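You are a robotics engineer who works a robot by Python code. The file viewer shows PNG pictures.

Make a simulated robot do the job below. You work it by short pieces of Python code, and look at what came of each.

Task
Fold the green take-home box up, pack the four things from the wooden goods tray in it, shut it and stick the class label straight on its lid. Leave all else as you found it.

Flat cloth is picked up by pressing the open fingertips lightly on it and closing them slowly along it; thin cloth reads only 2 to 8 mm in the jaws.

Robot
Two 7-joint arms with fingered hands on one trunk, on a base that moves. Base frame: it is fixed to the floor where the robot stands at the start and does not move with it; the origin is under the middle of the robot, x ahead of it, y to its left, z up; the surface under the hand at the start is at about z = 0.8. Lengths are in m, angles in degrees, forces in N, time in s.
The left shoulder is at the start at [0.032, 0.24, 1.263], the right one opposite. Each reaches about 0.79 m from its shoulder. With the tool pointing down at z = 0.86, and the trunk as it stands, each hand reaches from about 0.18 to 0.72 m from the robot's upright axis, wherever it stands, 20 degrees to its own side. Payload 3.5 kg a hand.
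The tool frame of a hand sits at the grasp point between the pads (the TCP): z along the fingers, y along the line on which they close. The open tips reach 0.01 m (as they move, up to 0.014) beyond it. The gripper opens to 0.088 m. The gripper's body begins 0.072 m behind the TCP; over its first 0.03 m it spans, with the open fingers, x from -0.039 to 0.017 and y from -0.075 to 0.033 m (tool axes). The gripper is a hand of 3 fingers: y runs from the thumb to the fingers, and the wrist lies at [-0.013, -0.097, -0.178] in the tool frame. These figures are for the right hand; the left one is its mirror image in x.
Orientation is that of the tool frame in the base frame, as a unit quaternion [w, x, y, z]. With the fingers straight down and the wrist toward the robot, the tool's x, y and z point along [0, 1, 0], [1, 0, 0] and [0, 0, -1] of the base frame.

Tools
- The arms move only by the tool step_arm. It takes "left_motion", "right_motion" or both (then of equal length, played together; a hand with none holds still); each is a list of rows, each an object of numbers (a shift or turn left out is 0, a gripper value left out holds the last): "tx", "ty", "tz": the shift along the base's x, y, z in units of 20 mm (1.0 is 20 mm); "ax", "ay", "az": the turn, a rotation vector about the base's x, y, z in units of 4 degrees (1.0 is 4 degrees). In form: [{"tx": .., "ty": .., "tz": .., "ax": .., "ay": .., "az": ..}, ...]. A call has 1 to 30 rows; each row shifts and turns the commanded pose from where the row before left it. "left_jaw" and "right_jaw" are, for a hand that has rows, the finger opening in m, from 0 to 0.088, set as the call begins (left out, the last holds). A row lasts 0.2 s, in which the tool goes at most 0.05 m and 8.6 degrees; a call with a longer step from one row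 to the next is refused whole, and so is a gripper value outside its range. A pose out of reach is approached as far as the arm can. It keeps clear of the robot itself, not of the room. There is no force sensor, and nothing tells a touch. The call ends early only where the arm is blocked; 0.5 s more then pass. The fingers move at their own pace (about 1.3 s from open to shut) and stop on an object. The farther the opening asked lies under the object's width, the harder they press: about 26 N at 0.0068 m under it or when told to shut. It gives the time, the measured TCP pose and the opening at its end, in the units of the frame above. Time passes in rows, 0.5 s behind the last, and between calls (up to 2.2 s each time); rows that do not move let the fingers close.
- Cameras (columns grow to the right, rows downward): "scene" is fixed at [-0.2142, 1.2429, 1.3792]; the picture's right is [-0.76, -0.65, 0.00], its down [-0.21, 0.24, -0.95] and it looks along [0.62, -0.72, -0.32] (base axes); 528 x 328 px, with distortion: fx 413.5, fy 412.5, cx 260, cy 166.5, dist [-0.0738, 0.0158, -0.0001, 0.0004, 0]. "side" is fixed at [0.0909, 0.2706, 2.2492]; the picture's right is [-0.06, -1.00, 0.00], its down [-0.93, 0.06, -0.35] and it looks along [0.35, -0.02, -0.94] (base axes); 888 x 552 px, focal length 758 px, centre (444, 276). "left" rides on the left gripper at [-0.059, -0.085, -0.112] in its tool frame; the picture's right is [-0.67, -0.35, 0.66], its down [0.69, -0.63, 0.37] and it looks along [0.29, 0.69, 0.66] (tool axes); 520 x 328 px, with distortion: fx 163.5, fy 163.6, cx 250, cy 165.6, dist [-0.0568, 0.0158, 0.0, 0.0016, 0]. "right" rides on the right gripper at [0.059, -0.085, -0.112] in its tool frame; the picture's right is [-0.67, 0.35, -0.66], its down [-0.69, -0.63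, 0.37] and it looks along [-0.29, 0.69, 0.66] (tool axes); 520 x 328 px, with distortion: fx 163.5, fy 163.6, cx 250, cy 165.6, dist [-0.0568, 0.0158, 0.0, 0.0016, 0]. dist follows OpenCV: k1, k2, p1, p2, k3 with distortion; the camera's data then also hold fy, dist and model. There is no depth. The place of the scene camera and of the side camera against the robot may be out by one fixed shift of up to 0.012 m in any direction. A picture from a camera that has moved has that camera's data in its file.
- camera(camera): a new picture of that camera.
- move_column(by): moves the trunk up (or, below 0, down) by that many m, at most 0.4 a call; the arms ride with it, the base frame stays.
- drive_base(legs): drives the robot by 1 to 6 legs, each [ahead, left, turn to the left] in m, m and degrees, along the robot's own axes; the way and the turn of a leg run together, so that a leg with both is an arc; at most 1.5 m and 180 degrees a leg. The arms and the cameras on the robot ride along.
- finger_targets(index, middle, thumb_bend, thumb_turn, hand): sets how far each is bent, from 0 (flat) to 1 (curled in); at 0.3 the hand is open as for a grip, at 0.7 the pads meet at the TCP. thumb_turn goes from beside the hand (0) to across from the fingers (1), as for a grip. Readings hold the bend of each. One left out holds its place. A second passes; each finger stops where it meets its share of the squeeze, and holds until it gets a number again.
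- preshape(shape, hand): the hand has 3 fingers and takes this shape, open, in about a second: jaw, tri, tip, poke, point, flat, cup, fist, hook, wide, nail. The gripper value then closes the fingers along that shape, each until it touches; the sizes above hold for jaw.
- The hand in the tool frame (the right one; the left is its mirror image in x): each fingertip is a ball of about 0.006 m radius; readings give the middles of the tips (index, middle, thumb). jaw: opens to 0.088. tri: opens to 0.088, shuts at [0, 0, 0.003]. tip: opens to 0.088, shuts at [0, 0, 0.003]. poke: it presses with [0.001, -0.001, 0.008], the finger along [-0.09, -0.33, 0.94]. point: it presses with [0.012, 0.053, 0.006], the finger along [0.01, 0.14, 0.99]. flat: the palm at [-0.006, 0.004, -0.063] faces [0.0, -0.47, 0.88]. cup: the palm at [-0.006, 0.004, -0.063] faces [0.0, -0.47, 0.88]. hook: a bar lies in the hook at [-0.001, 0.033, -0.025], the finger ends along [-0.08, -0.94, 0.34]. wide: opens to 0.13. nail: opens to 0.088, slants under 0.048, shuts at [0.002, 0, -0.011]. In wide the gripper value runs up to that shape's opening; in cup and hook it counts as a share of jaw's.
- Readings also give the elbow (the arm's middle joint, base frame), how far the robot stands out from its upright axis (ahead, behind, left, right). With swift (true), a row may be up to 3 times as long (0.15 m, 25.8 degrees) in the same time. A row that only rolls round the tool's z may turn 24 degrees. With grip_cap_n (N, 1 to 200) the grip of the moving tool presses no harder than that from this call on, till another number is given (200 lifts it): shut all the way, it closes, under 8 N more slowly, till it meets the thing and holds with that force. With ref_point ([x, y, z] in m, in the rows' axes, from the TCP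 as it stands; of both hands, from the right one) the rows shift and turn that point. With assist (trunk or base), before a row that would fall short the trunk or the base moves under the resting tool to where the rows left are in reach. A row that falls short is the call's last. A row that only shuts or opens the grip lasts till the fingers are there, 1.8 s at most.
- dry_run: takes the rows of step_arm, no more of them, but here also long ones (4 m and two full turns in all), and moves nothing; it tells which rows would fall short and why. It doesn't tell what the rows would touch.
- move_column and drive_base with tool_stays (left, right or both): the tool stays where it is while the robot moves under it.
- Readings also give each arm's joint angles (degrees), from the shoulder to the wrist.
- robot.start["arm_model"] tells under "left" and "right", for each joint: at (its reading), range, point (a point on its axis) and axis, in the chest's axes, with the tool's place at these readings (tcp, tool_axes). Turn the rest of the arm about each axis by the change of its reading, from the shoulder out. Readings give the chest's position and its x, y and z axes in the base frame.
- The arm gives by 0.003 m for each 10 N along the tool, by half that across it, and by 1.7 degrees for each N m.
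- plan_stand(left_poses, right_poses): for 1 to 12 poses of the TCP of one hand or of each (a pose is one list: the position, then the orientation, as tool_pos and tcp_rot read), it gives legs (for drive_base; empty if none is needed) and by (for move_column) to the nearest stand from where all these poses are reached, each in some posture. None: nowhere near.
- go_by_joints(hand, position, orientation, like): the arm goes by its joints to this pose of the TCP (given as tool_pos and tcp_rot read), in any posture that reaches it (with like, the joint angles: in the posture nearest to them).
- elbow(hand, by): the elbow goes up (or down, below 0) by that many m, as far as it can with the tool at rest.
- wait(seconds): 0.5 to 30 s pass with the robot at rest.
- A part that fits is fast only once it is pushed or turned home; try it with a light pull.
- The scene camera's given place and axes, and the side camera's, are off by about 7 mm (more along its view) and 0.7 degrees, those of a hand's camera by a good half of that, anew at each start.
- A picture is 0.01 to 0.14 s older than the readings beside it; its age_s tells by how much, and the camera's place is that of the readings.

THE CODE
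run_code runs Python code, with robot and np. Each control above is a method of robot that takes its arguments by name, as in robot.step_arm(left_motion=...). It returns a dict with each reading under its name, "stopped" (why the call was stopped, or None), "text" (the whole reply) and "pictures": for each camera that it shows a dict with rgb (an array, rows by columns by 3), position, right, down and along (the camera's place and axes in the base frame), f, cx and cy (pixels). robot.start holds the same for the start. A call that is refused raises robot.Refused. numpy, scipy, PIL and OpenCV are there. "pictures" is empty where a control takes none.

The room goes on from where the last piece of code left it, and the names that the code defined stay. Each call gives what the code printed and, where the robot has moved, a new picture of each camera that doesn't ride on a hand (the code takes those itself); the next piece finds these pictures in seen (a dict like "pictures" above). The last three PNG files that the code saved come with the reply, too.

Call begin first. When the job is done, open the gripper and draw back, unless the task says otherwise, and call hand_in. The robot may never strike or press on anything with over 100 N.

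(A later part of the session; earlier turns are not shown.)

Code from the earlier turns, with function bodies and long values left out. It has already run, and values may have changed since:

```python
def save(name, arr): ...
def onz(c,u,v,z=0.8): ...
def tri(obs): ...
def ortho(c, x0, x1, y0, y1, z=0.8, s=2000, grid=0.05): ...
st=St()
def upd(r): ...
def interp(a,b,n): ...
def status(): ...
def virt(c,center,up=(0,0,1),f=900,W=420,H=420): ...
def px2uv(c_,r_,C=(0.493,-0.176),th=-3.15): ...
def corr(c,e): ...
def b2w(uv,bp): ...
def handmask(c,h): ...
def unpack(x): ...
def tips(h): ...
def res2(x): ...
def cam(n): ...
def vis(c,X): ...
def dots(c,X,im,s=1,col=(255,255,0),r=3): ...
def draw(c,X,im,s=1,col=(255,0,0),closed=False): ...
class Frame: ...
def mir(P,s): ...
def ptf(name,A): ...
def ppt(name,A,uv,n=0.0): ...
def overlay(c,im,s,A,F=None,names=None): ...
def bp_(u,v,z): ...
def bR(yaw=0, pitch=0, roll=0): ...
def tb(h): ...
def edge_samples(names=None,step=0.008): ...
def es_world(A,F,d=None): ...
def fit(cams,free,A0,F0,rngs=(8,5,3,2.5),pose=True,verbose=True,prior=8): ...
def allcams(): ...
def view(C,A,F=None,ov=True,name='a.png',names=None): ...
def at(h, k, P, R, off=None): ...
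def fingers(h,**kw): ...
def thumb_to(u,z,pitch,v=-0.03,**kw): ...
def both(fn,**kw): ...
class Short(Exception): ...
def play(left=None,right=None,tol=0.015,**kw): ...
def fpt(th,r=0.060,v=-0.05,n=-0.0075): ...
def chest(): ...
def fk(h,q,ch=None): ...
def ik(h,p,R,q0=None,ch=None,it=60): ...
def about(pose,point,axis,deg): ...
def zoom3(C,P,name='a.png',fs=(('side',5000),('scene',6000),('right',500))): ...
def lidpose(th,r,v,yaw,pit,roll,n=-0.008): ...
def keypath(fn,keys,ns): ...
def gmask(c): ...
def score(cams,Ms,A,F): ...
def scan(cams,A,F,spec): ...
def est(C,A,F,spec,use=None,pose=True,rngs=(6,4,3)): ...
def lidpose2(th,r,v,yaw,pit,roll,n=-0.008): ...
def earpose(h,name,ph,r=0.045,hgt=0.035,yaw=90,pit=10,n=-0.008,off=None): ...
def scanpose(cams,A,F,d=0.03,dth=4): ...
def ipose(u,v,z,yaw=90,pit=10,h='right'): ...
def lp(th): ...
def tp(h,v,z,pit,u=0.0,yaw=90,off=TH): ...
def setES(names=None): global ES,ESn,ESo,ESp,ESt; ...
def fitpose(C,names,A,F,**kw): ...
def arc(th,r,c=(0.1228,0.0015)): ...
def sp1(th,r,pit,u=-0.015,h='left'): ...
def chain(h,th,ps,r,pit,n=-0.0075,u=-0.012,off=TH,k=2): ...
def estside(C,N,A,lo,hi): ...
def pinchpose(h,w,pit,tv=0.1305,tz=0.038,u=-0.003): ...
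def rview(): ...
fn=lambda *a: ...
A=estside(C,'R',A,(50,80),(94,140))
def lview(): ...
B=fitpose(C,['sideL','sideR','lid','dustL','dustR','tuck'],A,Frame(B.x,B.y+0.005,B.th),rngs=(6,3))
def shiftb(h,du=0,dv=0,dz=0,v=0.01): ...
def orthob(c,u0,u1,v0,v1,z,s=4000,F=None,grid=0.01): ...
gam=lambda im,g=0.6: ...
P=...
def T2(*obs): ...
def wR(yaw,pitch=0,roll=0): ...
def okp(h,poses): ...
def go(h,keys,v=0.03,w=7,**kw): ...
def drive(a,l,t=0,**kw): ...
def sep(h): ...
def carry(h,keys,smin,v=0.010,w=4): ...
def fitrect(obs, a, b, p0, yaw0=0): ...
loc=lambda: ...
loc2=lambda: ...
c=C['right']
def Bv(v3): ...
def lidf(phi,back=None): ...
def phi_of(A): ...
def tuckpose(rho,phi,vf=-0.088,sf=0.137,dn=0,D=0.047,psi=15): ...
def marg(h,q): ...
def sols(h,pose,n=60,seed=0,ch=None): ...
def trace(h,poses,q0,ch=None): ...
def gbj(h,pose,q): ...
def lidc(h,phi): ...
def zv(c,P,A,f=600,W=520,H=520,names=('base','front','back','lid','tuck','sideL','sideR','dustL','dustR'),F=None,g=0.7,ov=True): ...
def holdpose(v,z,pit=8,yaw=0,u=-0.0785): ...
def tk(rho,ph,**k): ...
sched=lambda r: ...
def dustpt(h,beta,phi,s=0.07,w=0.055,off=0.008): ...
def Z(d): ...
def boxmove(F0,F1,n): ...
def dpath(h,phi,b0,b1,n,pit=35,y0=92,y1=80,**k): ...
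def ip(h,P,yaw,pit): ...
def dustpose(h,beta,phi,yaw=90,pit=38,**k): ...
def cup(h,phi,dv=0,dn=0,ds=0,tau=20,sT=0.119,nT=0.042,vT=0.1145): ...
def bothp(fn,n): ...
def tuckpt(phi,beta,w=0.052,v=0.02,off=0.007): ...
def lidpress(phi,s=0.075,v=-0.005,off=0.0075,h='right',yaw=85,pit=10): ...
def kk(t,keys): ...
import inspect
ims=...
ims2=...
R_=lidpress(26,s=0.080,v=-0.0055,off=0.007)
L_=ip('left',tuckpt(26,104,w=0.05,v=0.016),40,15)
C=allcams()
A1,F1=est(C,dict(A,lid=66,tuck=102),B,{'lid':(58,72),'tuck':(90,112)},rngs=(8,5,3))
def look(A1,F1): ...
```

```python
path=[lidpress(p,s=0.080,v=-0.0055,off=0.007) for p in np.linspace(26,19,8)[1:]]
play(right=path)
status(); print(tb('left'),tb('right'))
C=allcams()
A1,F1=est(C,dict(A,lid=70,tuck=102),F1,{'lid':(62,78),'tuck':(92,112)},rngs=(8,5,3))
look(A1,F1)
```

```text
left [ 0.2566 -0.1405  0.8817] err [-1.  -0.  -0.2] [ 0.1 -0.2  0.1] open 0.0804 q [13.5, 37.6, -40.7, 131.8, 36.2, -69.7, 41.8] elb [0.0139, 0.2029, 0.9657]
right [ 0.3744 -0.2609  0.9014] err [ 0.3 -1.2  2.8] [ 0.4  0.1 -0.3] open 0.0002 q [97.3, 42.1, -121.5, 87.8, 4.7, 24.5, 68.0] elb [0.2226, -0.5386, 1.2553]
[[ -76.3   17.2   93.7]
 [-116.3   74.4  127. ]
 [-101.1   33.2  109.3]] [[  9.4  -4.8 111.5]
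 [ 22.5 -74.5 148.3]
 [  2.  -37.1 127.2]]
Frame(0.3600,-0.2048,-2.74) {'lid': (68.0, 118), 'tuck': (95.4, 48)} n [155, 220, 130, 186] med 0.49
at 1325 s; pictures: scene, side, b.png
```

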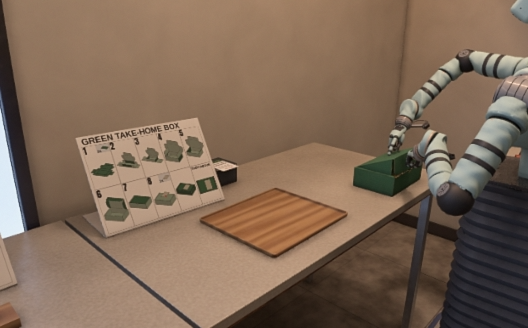

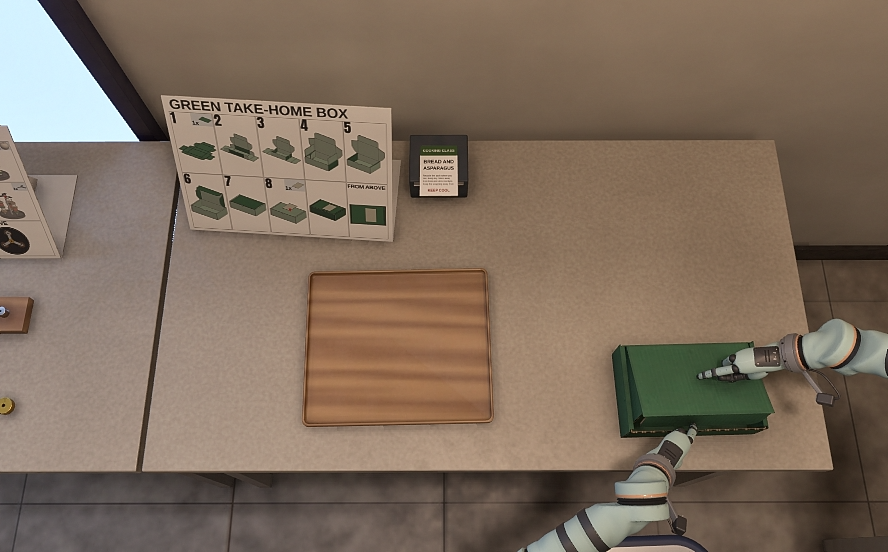

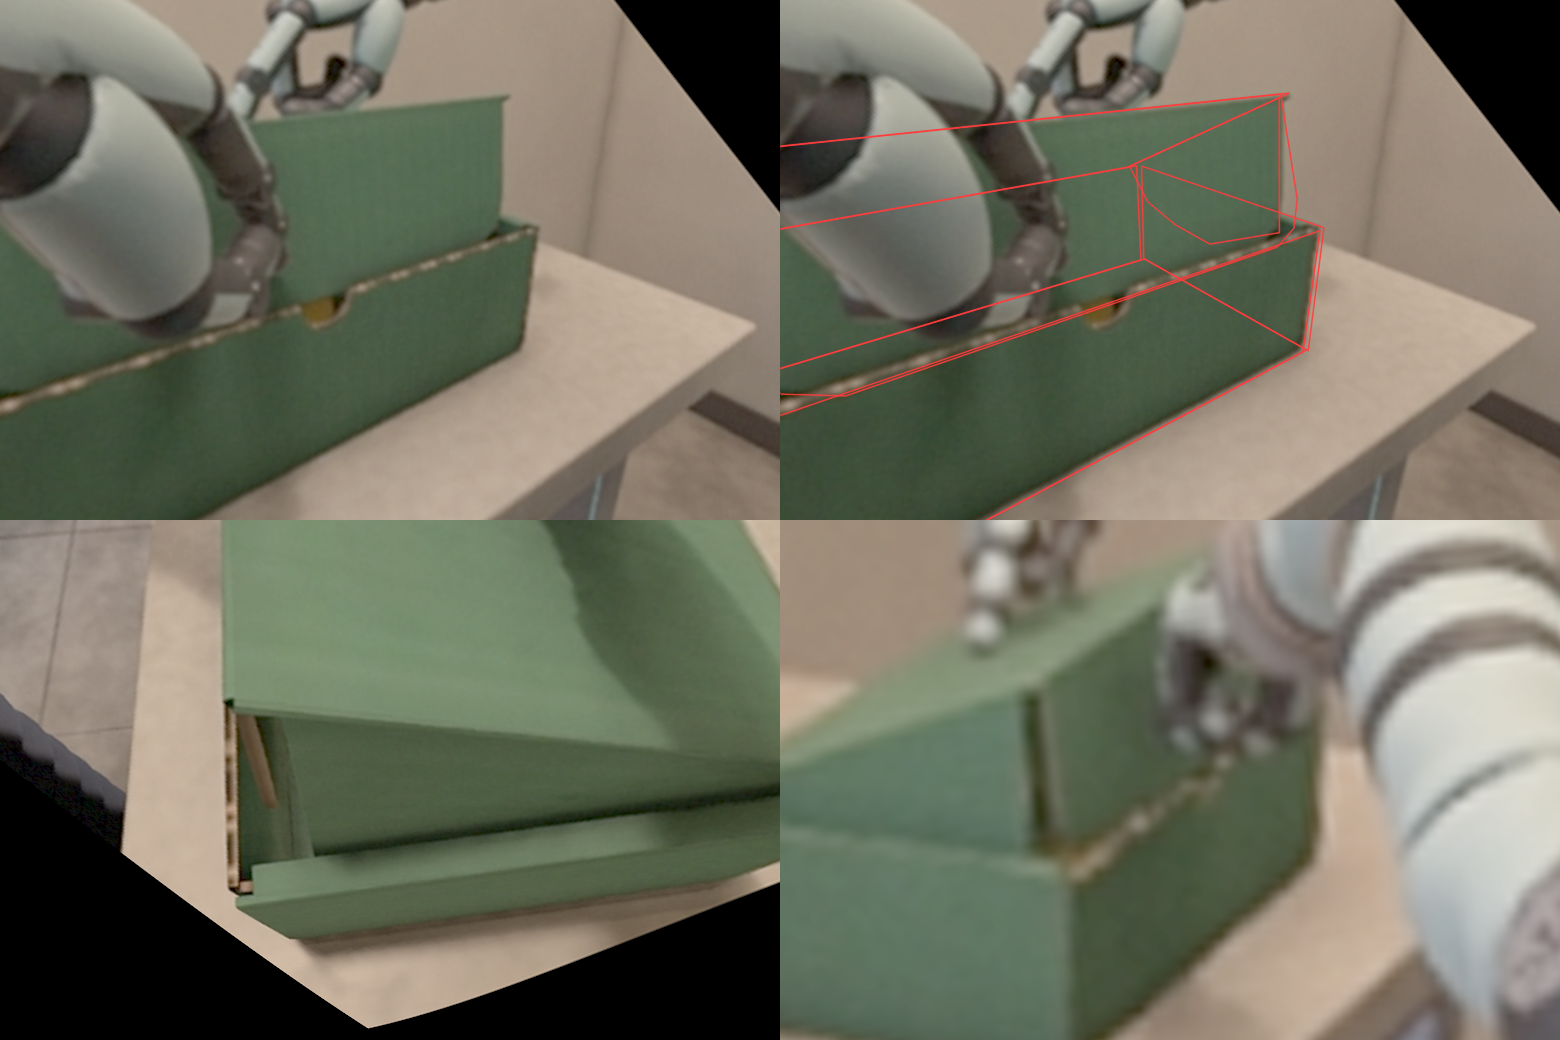

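```python
path=[lidpress(p,s=0.080,v=-0.0055,off=0.007) for p in np.linspace(19,15,5)[1:]]
pL,RL=st.cmd['left']
Lp=interp((pL,RL),(pL+Bv([-0.004,0,-0.003]) if False else pL+B.w([-0.004,0,-0.003])-B.w([0,0,0]),RL),4)
play(right=path,left=Lp)
status(); print(tb('left'),tb('right'))
C=allcams()
A1,F1=est(C,dict(A,lid=72,tuck=100),F1,{'lid':(64,80),'tuck':(92,112)},rngs=(8,5,3))
look(A1,F1)
```

```text
left [ 0.2528 -0.1409  0.8794] err [-0.8 -0.6  0.5] [ 0.1 -0.1  0.1] open 0.0002 q [12.7, 37.6, -40.9, 132.0, 35.3, -69.3, 41.6] elb [0.0111, 0.2005, 0.9645]
right [ 0.3727 -0.2606  0.896 ] err [ 0.7 -1.   2.6] [ 0.4  0.2 -0.3] open 0.0002 q [96.4, 41.9, -121.2, 87.7, 4.8, 24.1, 67.6] elb [0.2229, -0.5402, 1.2533]
[[ -78.8   14.2   93.6]
 [-120.    73.9  124.7]
 [-104.8   32.7  107. ]] [[  7.2  -5.2 105.4]
 [ 20.9 -74.3 142.9]
 [  0.3 -36.9 121.8]]
Frame(0.3630,-0.2042,-2.64) {'lid': (72.7, 113), 'tuck': (87.3, 48)} n [172, 244, 150, 145] med 0.7
at 1326 s; pictures: scene, side, b.png
```

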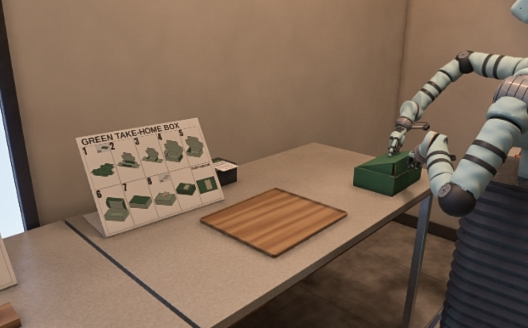

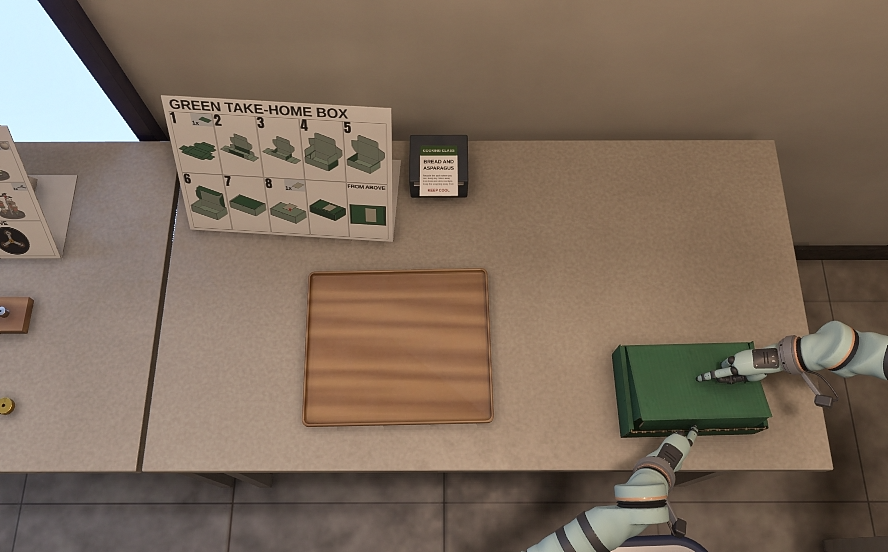

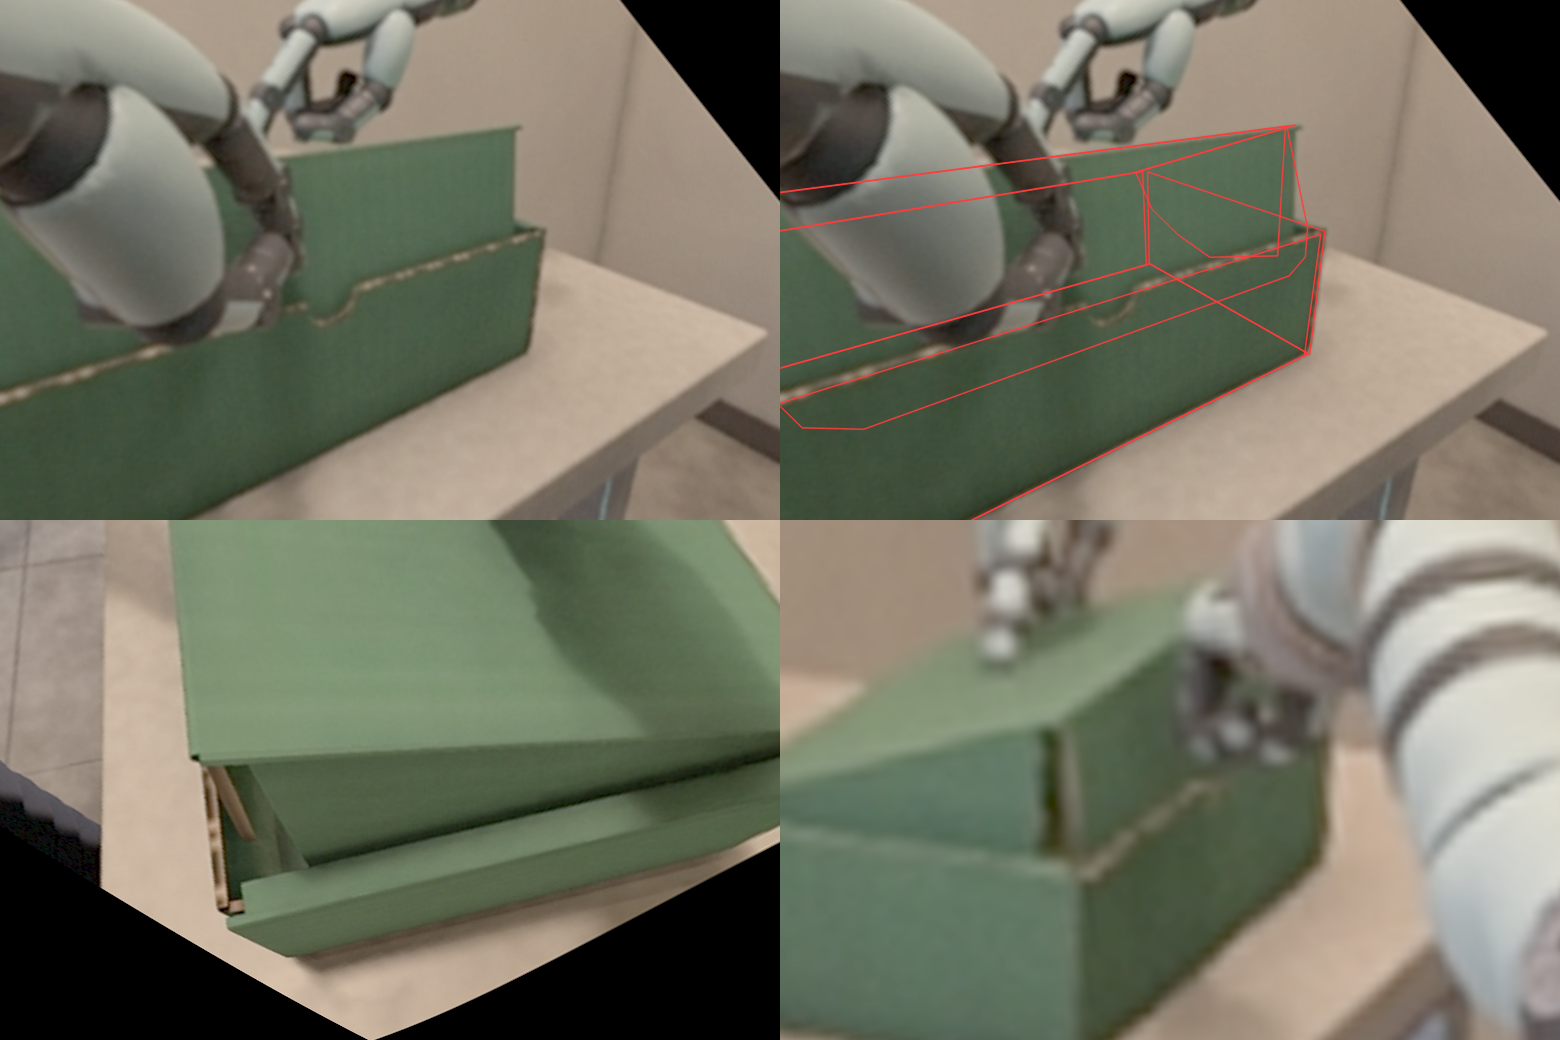

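```python
B.x,B.y,B.th=0.362,-0.2035,-2.6
dB=lambda v: B.w(v)-B.w([0,0,0])
pL,RL=st.cmd['left']
go('left',[pL+dB([-0.008,0,0.0]),pL+dB([-0.035,0,0.01])],v=0.005)
print(tb('right'))
p0,R0=st.cmd['right']; off0=p0-lidpress(15,s=0.080,v=-0.0055,off=0.007)[0]; print(off0)
path=[(lidpress(p,s=0.080,v=-0.0055,off=0.007)[0]+off0,R0) for p in np.linspace(15,5,9)[1:]]
play(right=path)
status(); print(tb('left'),tb('right'))
C=allcams()
A1,F1=est(C,dict(A,lid=82,tuck=95),B,{'lid':(72,90)},rngs=(8,5,3))
look(A1,F1)
```

```text
[[  5.9  -4.1 105. ]
 [ 19.2 -71.4 142.1]
 [ -1.4 -34.1 120.8]]
[-0.0004  0.002   0.    ]
left [ 0.2196 -0.1399  0.8902] err [ 1.  -1.1  1.3] [ 0.1 -0.1  0.3] open 0.0002 q [8.1, 37.6, -41.7, 138.9, 32.6, -73.6, 43.9] elb [-0.0137, 0.2063, 0.9556]
right [ 0.3692 -0.2622  0.8826] err [ 0.8 -2.8  2.7] [ 0.2 -0.2 -0.4] open 0.0001 q [94.4, 41.6, -120.5, 87.4, 4.7, 22.8, 66.7] elb [0.2223, -0.5416, 1.2394]
[[-112.9   15.2  104.4]
 [-154.7   74.4  135.5]
 [-139.1   33.3  117.8]] [[  1.9  -6.   91.5]
 [ 16.7 -74.  129.6]
 [ -3.9 -36.7 108.3]]
Frame(0.3599,-0.2045,-2.55) {'lid': (83.1, 118)} n [155, 240, 133, 155] med 0.55
at 1330 s; pictures: scene, side, b.png
```

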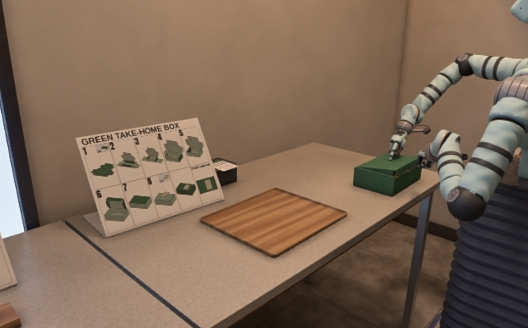

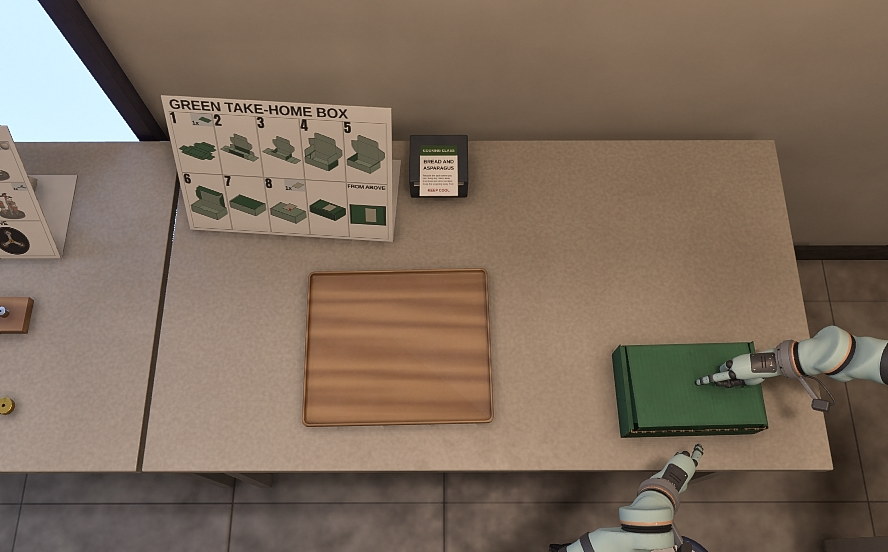

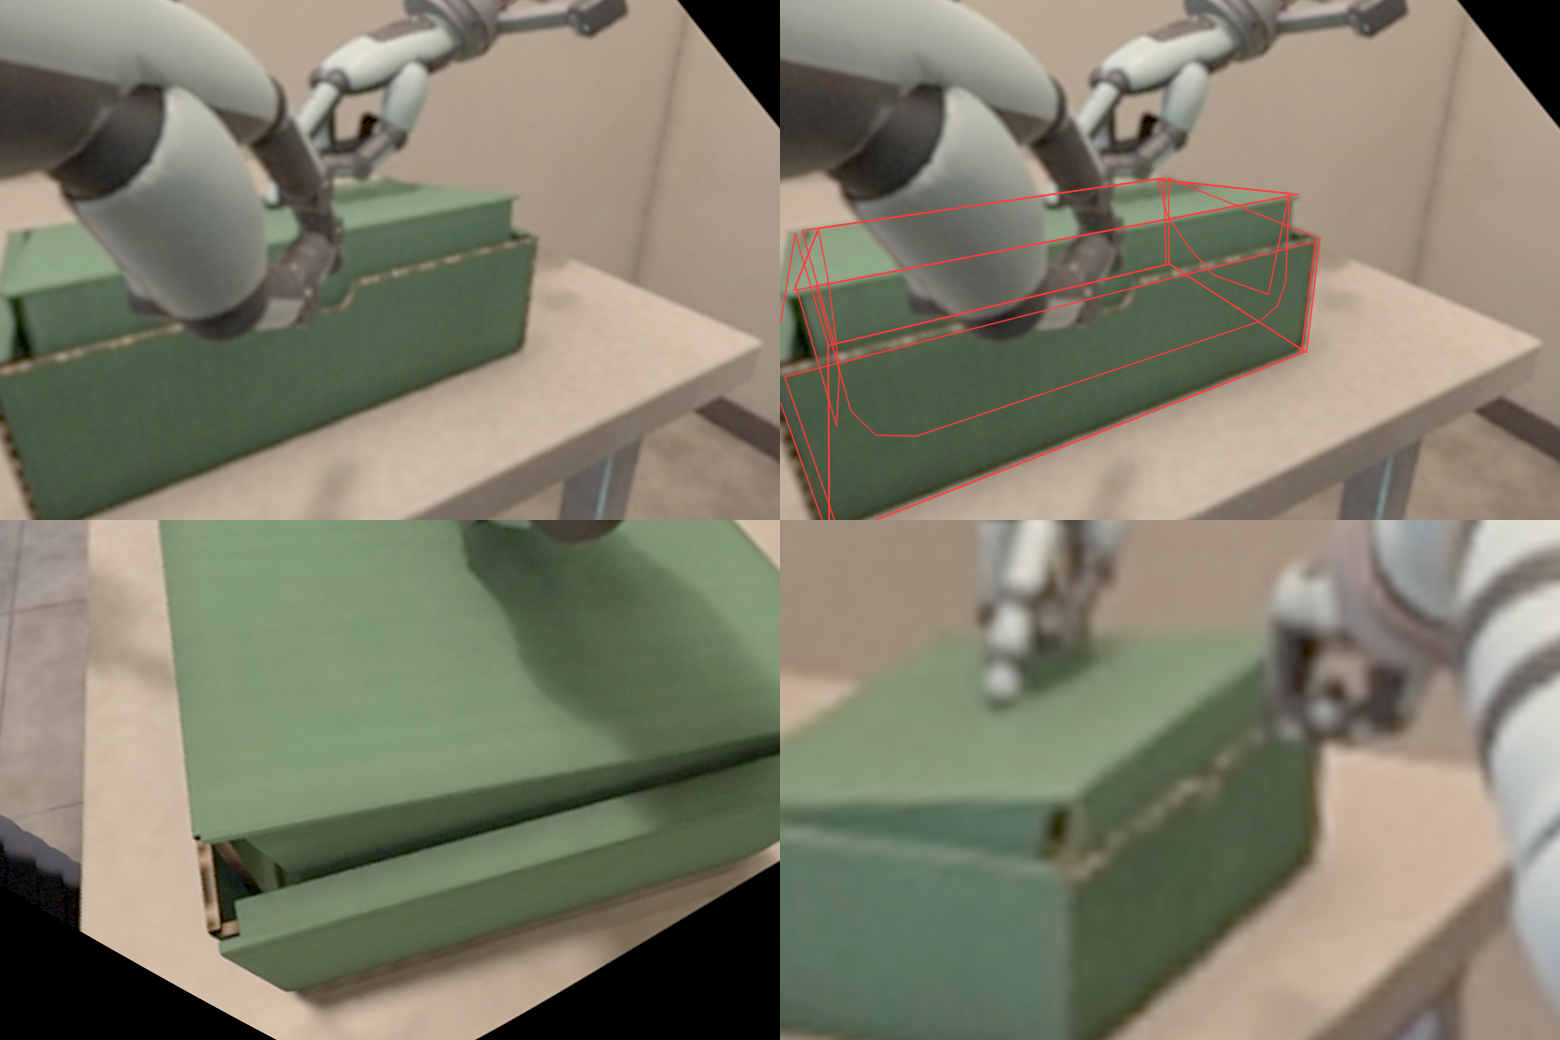

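```python
go('left',[ip('left',[-0.112,0.015,0.125],40,15),ip('left',[-0.06,0.015,0.125],40,10),ip('left',[-0.06,0.015,0.105],40,10)],v=0.015)
Lp=[ip('left',[-0.06-0.001*t,0.015,0.105-0.021*t],40,10) for t in np.linspace(0,1,11)[1:]]
Rp=[(lidpress(p,s=0.080,v=-0.0055,off=0.007)[0]+off0,R0) for p in np.linspace(5,0,11)[1:]]
play(left=Lp,right=Rp)
status(); print(tb('left'),tb('right'))
C=allcams()
A1,F1=est(C,dict(A,lid=90,tuck=92),B,{'lid':(82,96)},rngs=(8,5,3))
look(A1,F1)
```

```text
left [ 0.2725 -0.1431  0.8773] err [ 0.7 -0.5  2.3] [ 0.2 -0.3 -0. ] open 0.0002 q [18.2, 35.5, -40.4, 127.8, 42.8, -76.1, 42.2] elb [0.044, 0.1892, 0.9666]
right [ 0.3667 -0.2608  0.8728] err [-0.8 -1.4 -0.1] [-0.  -0.1 -0.3] open 0.0806 q [93.1, 41.1, -120.2, 87.0, 4.7, 22.1, 66.2] elb [0.2261, -0.5392, 1.236]
[[-59.7  13.3  86.9]
 [-98.6  71.  124.1]
 [-84.7  30.9 103.1]] [[  0.6  -4.8  80.9]
 [ 14.2 -72.5 119.9]
 [ -6.5 -35.3  98.4]]
Frame(0.3633,-0.2044,-2.85) {'lid': (95.4, 92)} n [209, 286, 193, 142] med 0.76
at 1334 s; pictures: scene, side, b.png
```

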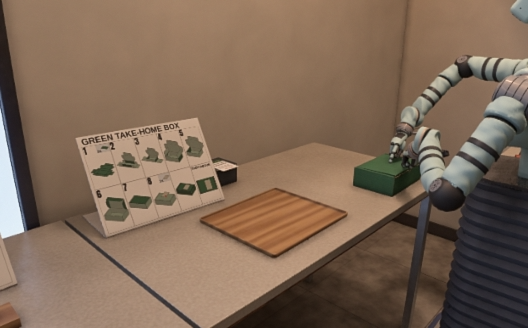

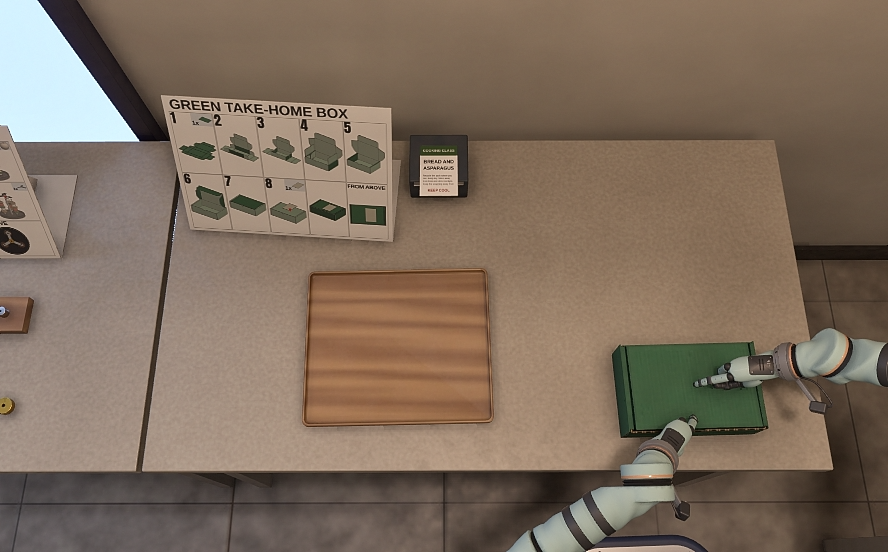

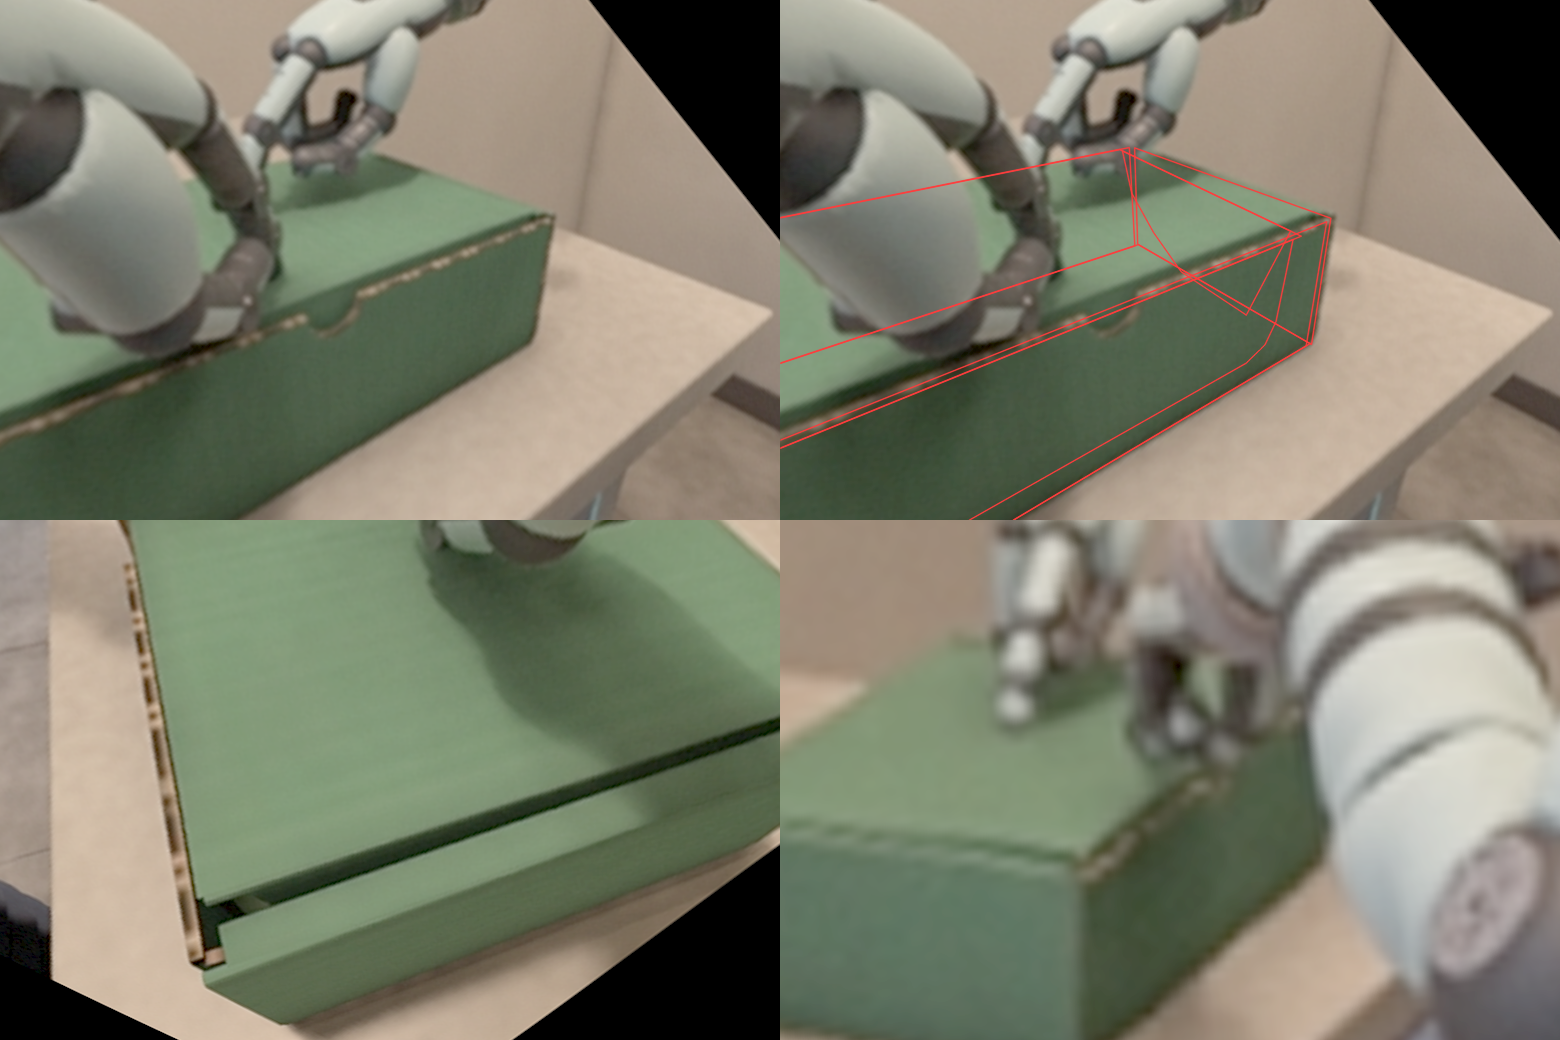

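```python
for z in (0.081,0.078):
    play(left=interp(st.cmd['left'],ip('left',[-0.061,0.015,z],40,10),3)+[ip('left',[-0.061,0.015,z],40,10)]*2)
    status(); print(tb('left')[0],tb('right')[0])
C=allcams()
look(dict(A,lid=92,tuck=90),B)
```

```text
left [ 0.2722 -0.144   0.8722] err [ 0.4 -1.4  0.2] [ 0.1 -0.3 -0. ] open 0.0808 q [17.8, 35.5, -40.6, 127.4, 42.3, -75.2, 41.7] elb [0.0397, 0.1872, 0.9616]
right [ 0.3667 -0.261   0.8725] err [-0.8 -1.6 -0.4] [-0.  -0.1 -0.3] open 0.0002 q [93.2, 41.1, -120.3, 87.0, 4.7, 22.1, 66.3] elb [0.2247, -0.5394, 1.2366]
[-60.8  13.5  82.3] [-0.3 -4.1 81.7]
left [ 0.2731 -0.1436  0.8692] err [ 1.3 -1.   0.2] [ 0.1 -0.3 -0. ] open 0.0808 q [17.6, 35.5, -40.7, 126.9, 41.9, -74.5, 41.3] elb [0.0384, 0.1902, 0.9613]
right [ 0.3667 -0.2608  0.8723] err [-0.8 -1.4 -0.6] [-0.1 -0.  -0.2] open 0.0805 q [93.2, 41.0, -120.4, 86.9, 4.7, 22.1, 66.3] elb [0.2247, -0.5394, 1.2366]
[-60.4  13.1  78.3] [ 0.4 -4.3 81.6]
at 1337 s; pictures: scene, side, b.png
```

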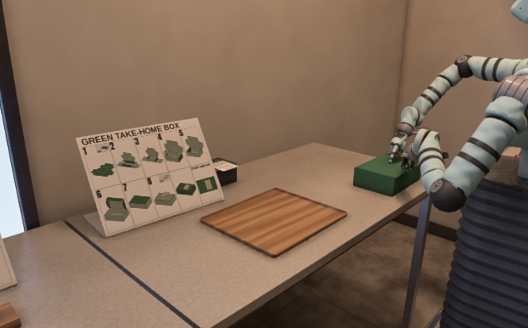

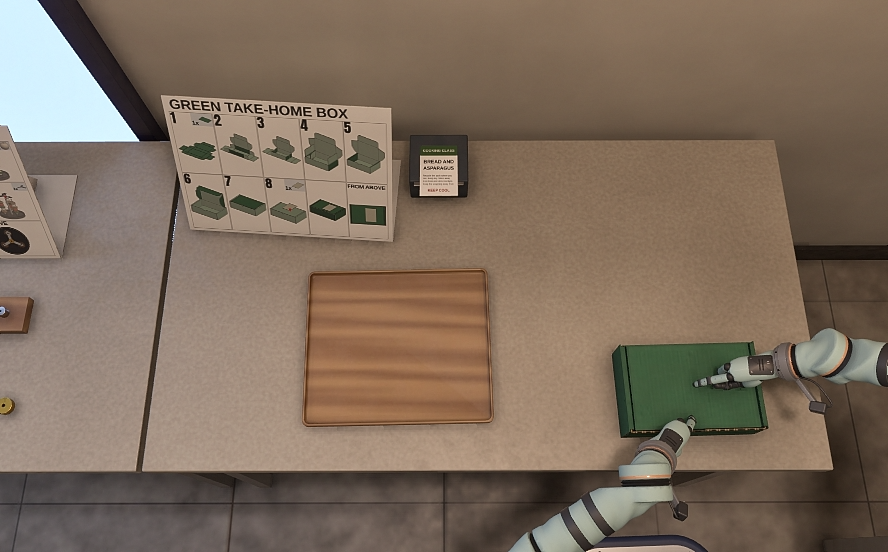

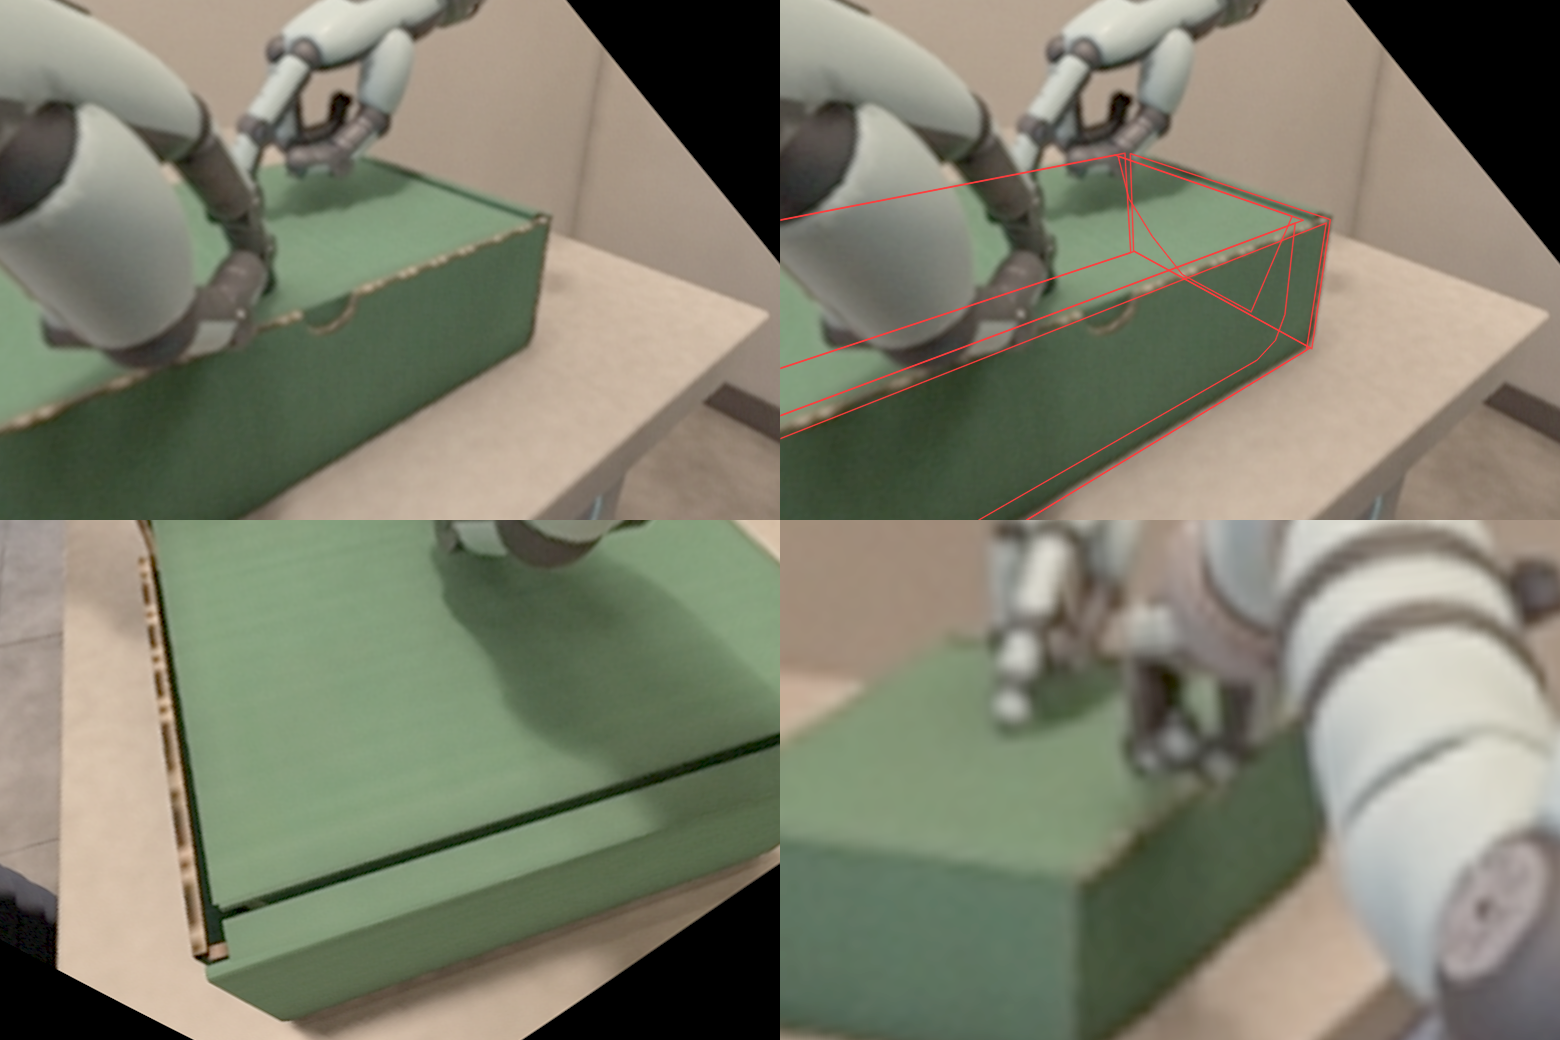

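```python
r=robot.wait(seconds=2.0); upd(r)
pL,RL=st.cmd['left']; pR,RR=st.cmd['right']
play(left=interp((pL,RL),(pL+[0,0,0.012],RL),8)+interp((pL+[0,0,0.012],RL),(pL+[0,0,0.04],RL),4),right=interp((pR,RR),(pR+[0,0,0.012],RR),8)+interp((pR+[0,0,0.012],RR),(pR+[0,0,0.04],RR),4))
r=robot.wait(seconds=2.0); upd(r)
status()
C=allcams()
look(dict(A,lid=92,tuck=90),B)
```

```text
left [ 0.2726 -0.1422  0.9085] err [ 0.8  0.4 -0.5] [ 0.2 -0.3 -0. ] open 0.0 q [21.2, 36.2, -38.3, 131.9, 48.6, -83.4, 46.5] elb [0.0584, 0.1895, 0.9689]
right [ 0.3679 -0.2609  0.9139] err [ 0.4 -1.5  1. ] [-0.1 -0.  -0.2] open 0.0805 q [99.7, 43.5, -122.2, 91.4, 5.2, 22.8, 69.2] elb [0.2173, -0.5431, 1.269]
at 1344 s; pictures: scene, side, b.png
```

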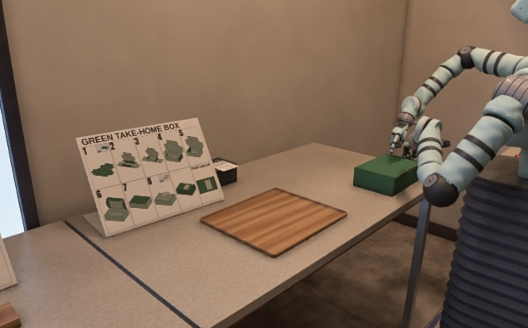

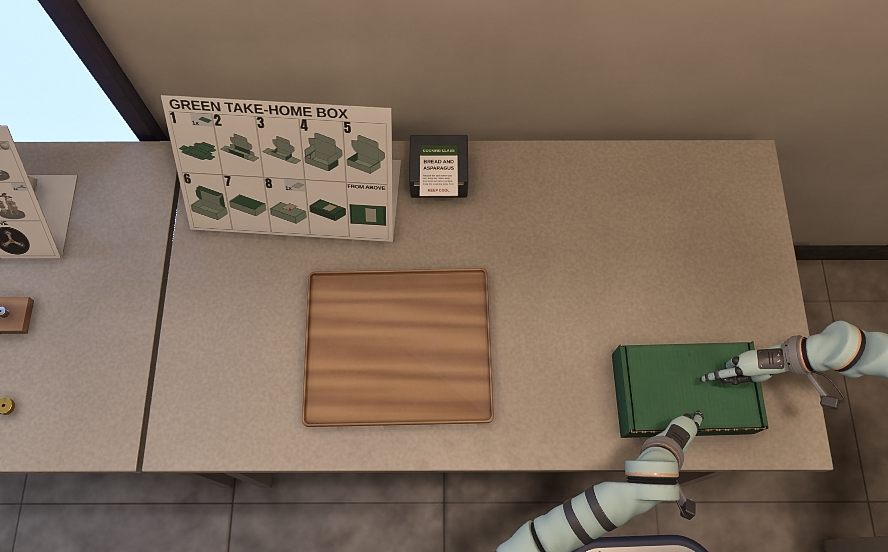

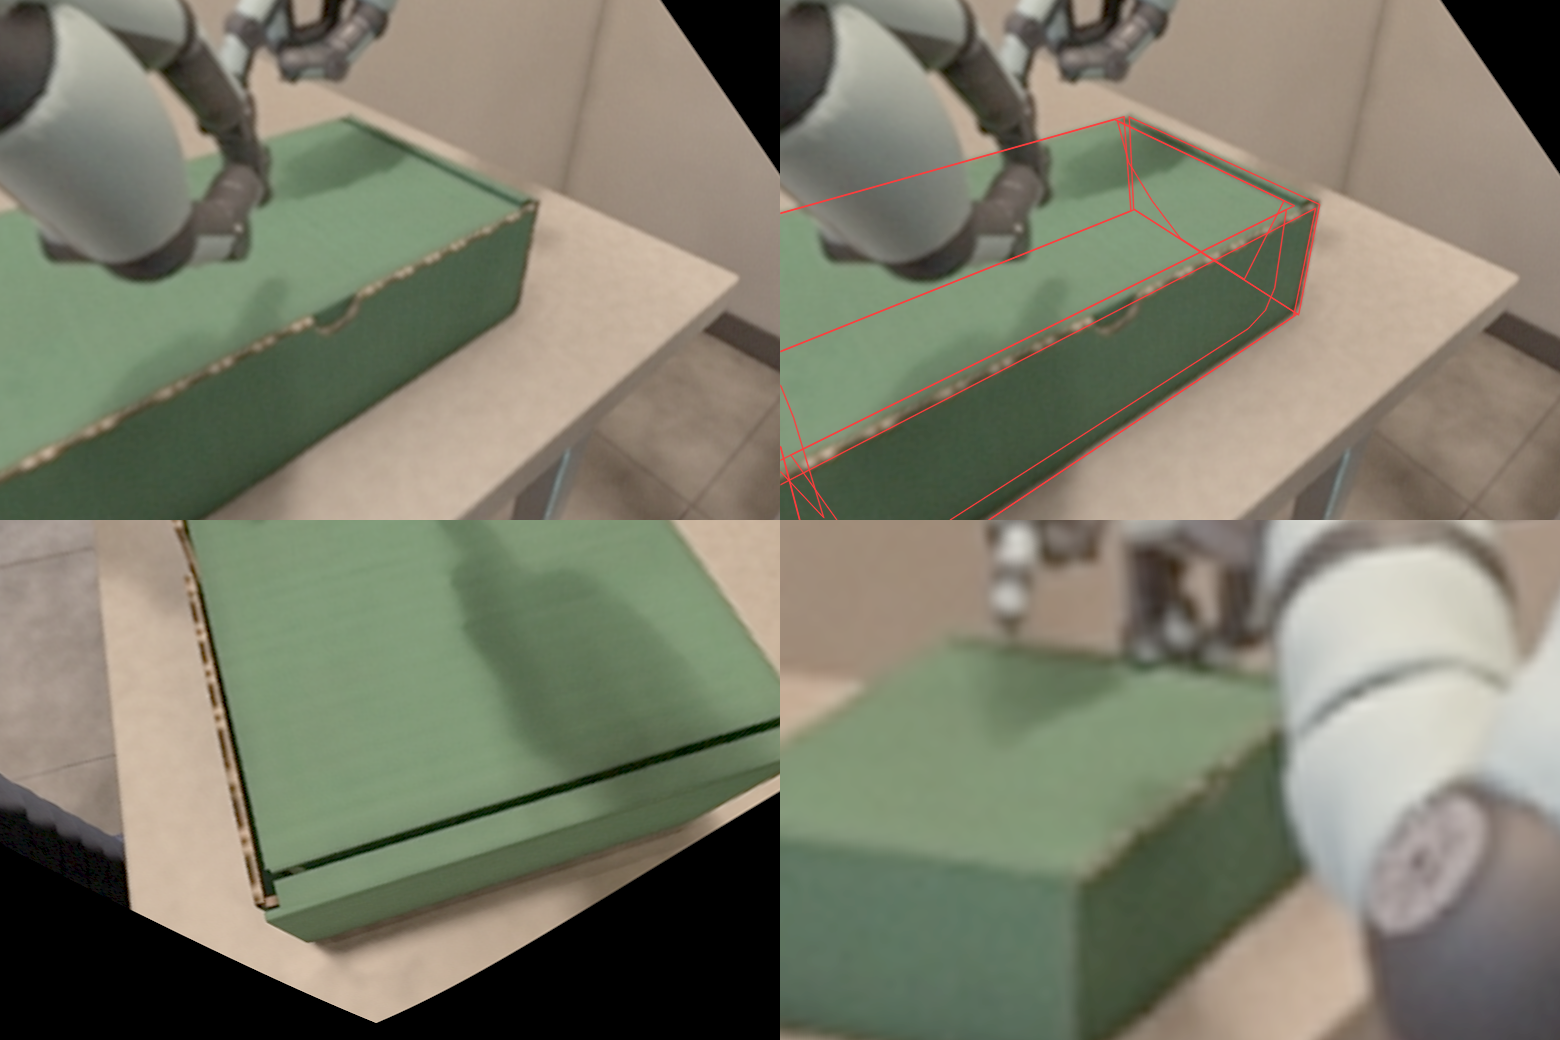

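```python
pL,RL=st.cmd['left']; pR,RR=st.cmd['right']
play(left=interp((pL,RL),(pL+[0.02,0.08,0.08],RL),6),right=interp((pR,RR),(pR+[0,-0.04,0.08],RR),6))
status()
C=allcams()
a=virt(C['side'],[0.86,0.23,0.85],up=(1,0,0),f=5500,W=700,H=700)['rgb']
b=virt(C['scene'],[0.86,0.23,0.85],f=4500,W=700,H=700)['rgb']
P=onz(C['side'],(325,205),0.85) if True else None
print(P)
c=virt(C['side'],P,up=(1,0,0),f=7500,W=1400,H=700)['rgb']
save('b.png',np.vstack([np.hstack([a,b]),c]))
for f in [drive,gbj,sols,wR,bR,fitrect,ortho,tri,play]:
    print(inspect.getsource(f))
```

```text
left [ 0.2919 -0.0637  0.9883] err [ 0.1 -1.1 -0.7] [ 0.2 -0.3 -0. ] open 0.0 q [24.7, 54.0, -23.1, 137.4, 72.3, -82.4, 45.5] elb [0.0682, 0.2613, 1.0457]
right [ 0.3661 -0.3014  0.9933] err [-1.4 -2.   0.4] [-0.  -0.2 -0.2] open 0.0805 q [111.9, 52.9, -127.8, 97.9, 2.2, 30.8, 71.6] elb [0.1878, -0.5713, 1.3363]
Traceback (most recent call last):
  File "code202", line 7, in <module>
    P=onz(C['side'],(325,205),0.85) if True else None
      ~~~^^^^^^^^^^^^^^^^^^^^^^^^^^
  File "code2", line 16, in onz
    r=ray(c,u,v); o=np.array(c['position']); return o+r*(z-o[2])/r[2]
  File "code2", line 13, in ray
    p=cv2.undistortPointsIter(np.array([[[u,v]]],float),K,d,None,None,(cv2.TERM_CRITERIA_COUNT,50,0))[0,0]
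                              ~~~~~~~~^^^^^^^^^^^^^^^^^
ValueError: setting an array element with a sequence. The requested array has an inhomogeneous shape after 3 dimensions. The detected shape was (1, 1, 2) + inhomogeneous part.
at 1346 s; pictures: scene, side
```

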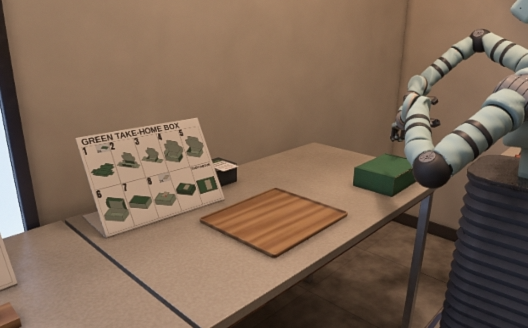

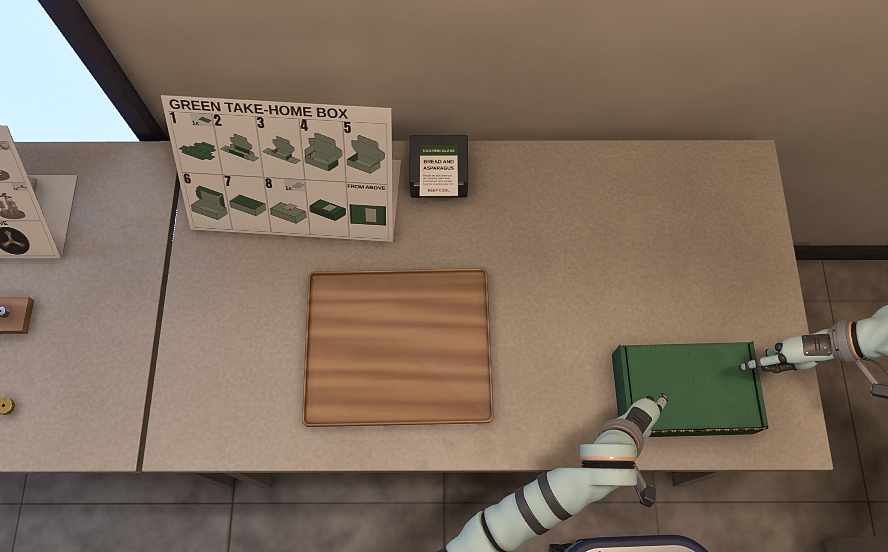

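```python
P=onz(C['side'],325,205,0.85)
c=virt(C['side'],P,up=(1,0,0),f=12000,W=1400,H=700)['rgb']
save('b.png',np.vstack([np.hstack([gam(a,0.7),gam(b,0.7)]),c]))
```

```text
at 1346 s; pictures: b.png
```

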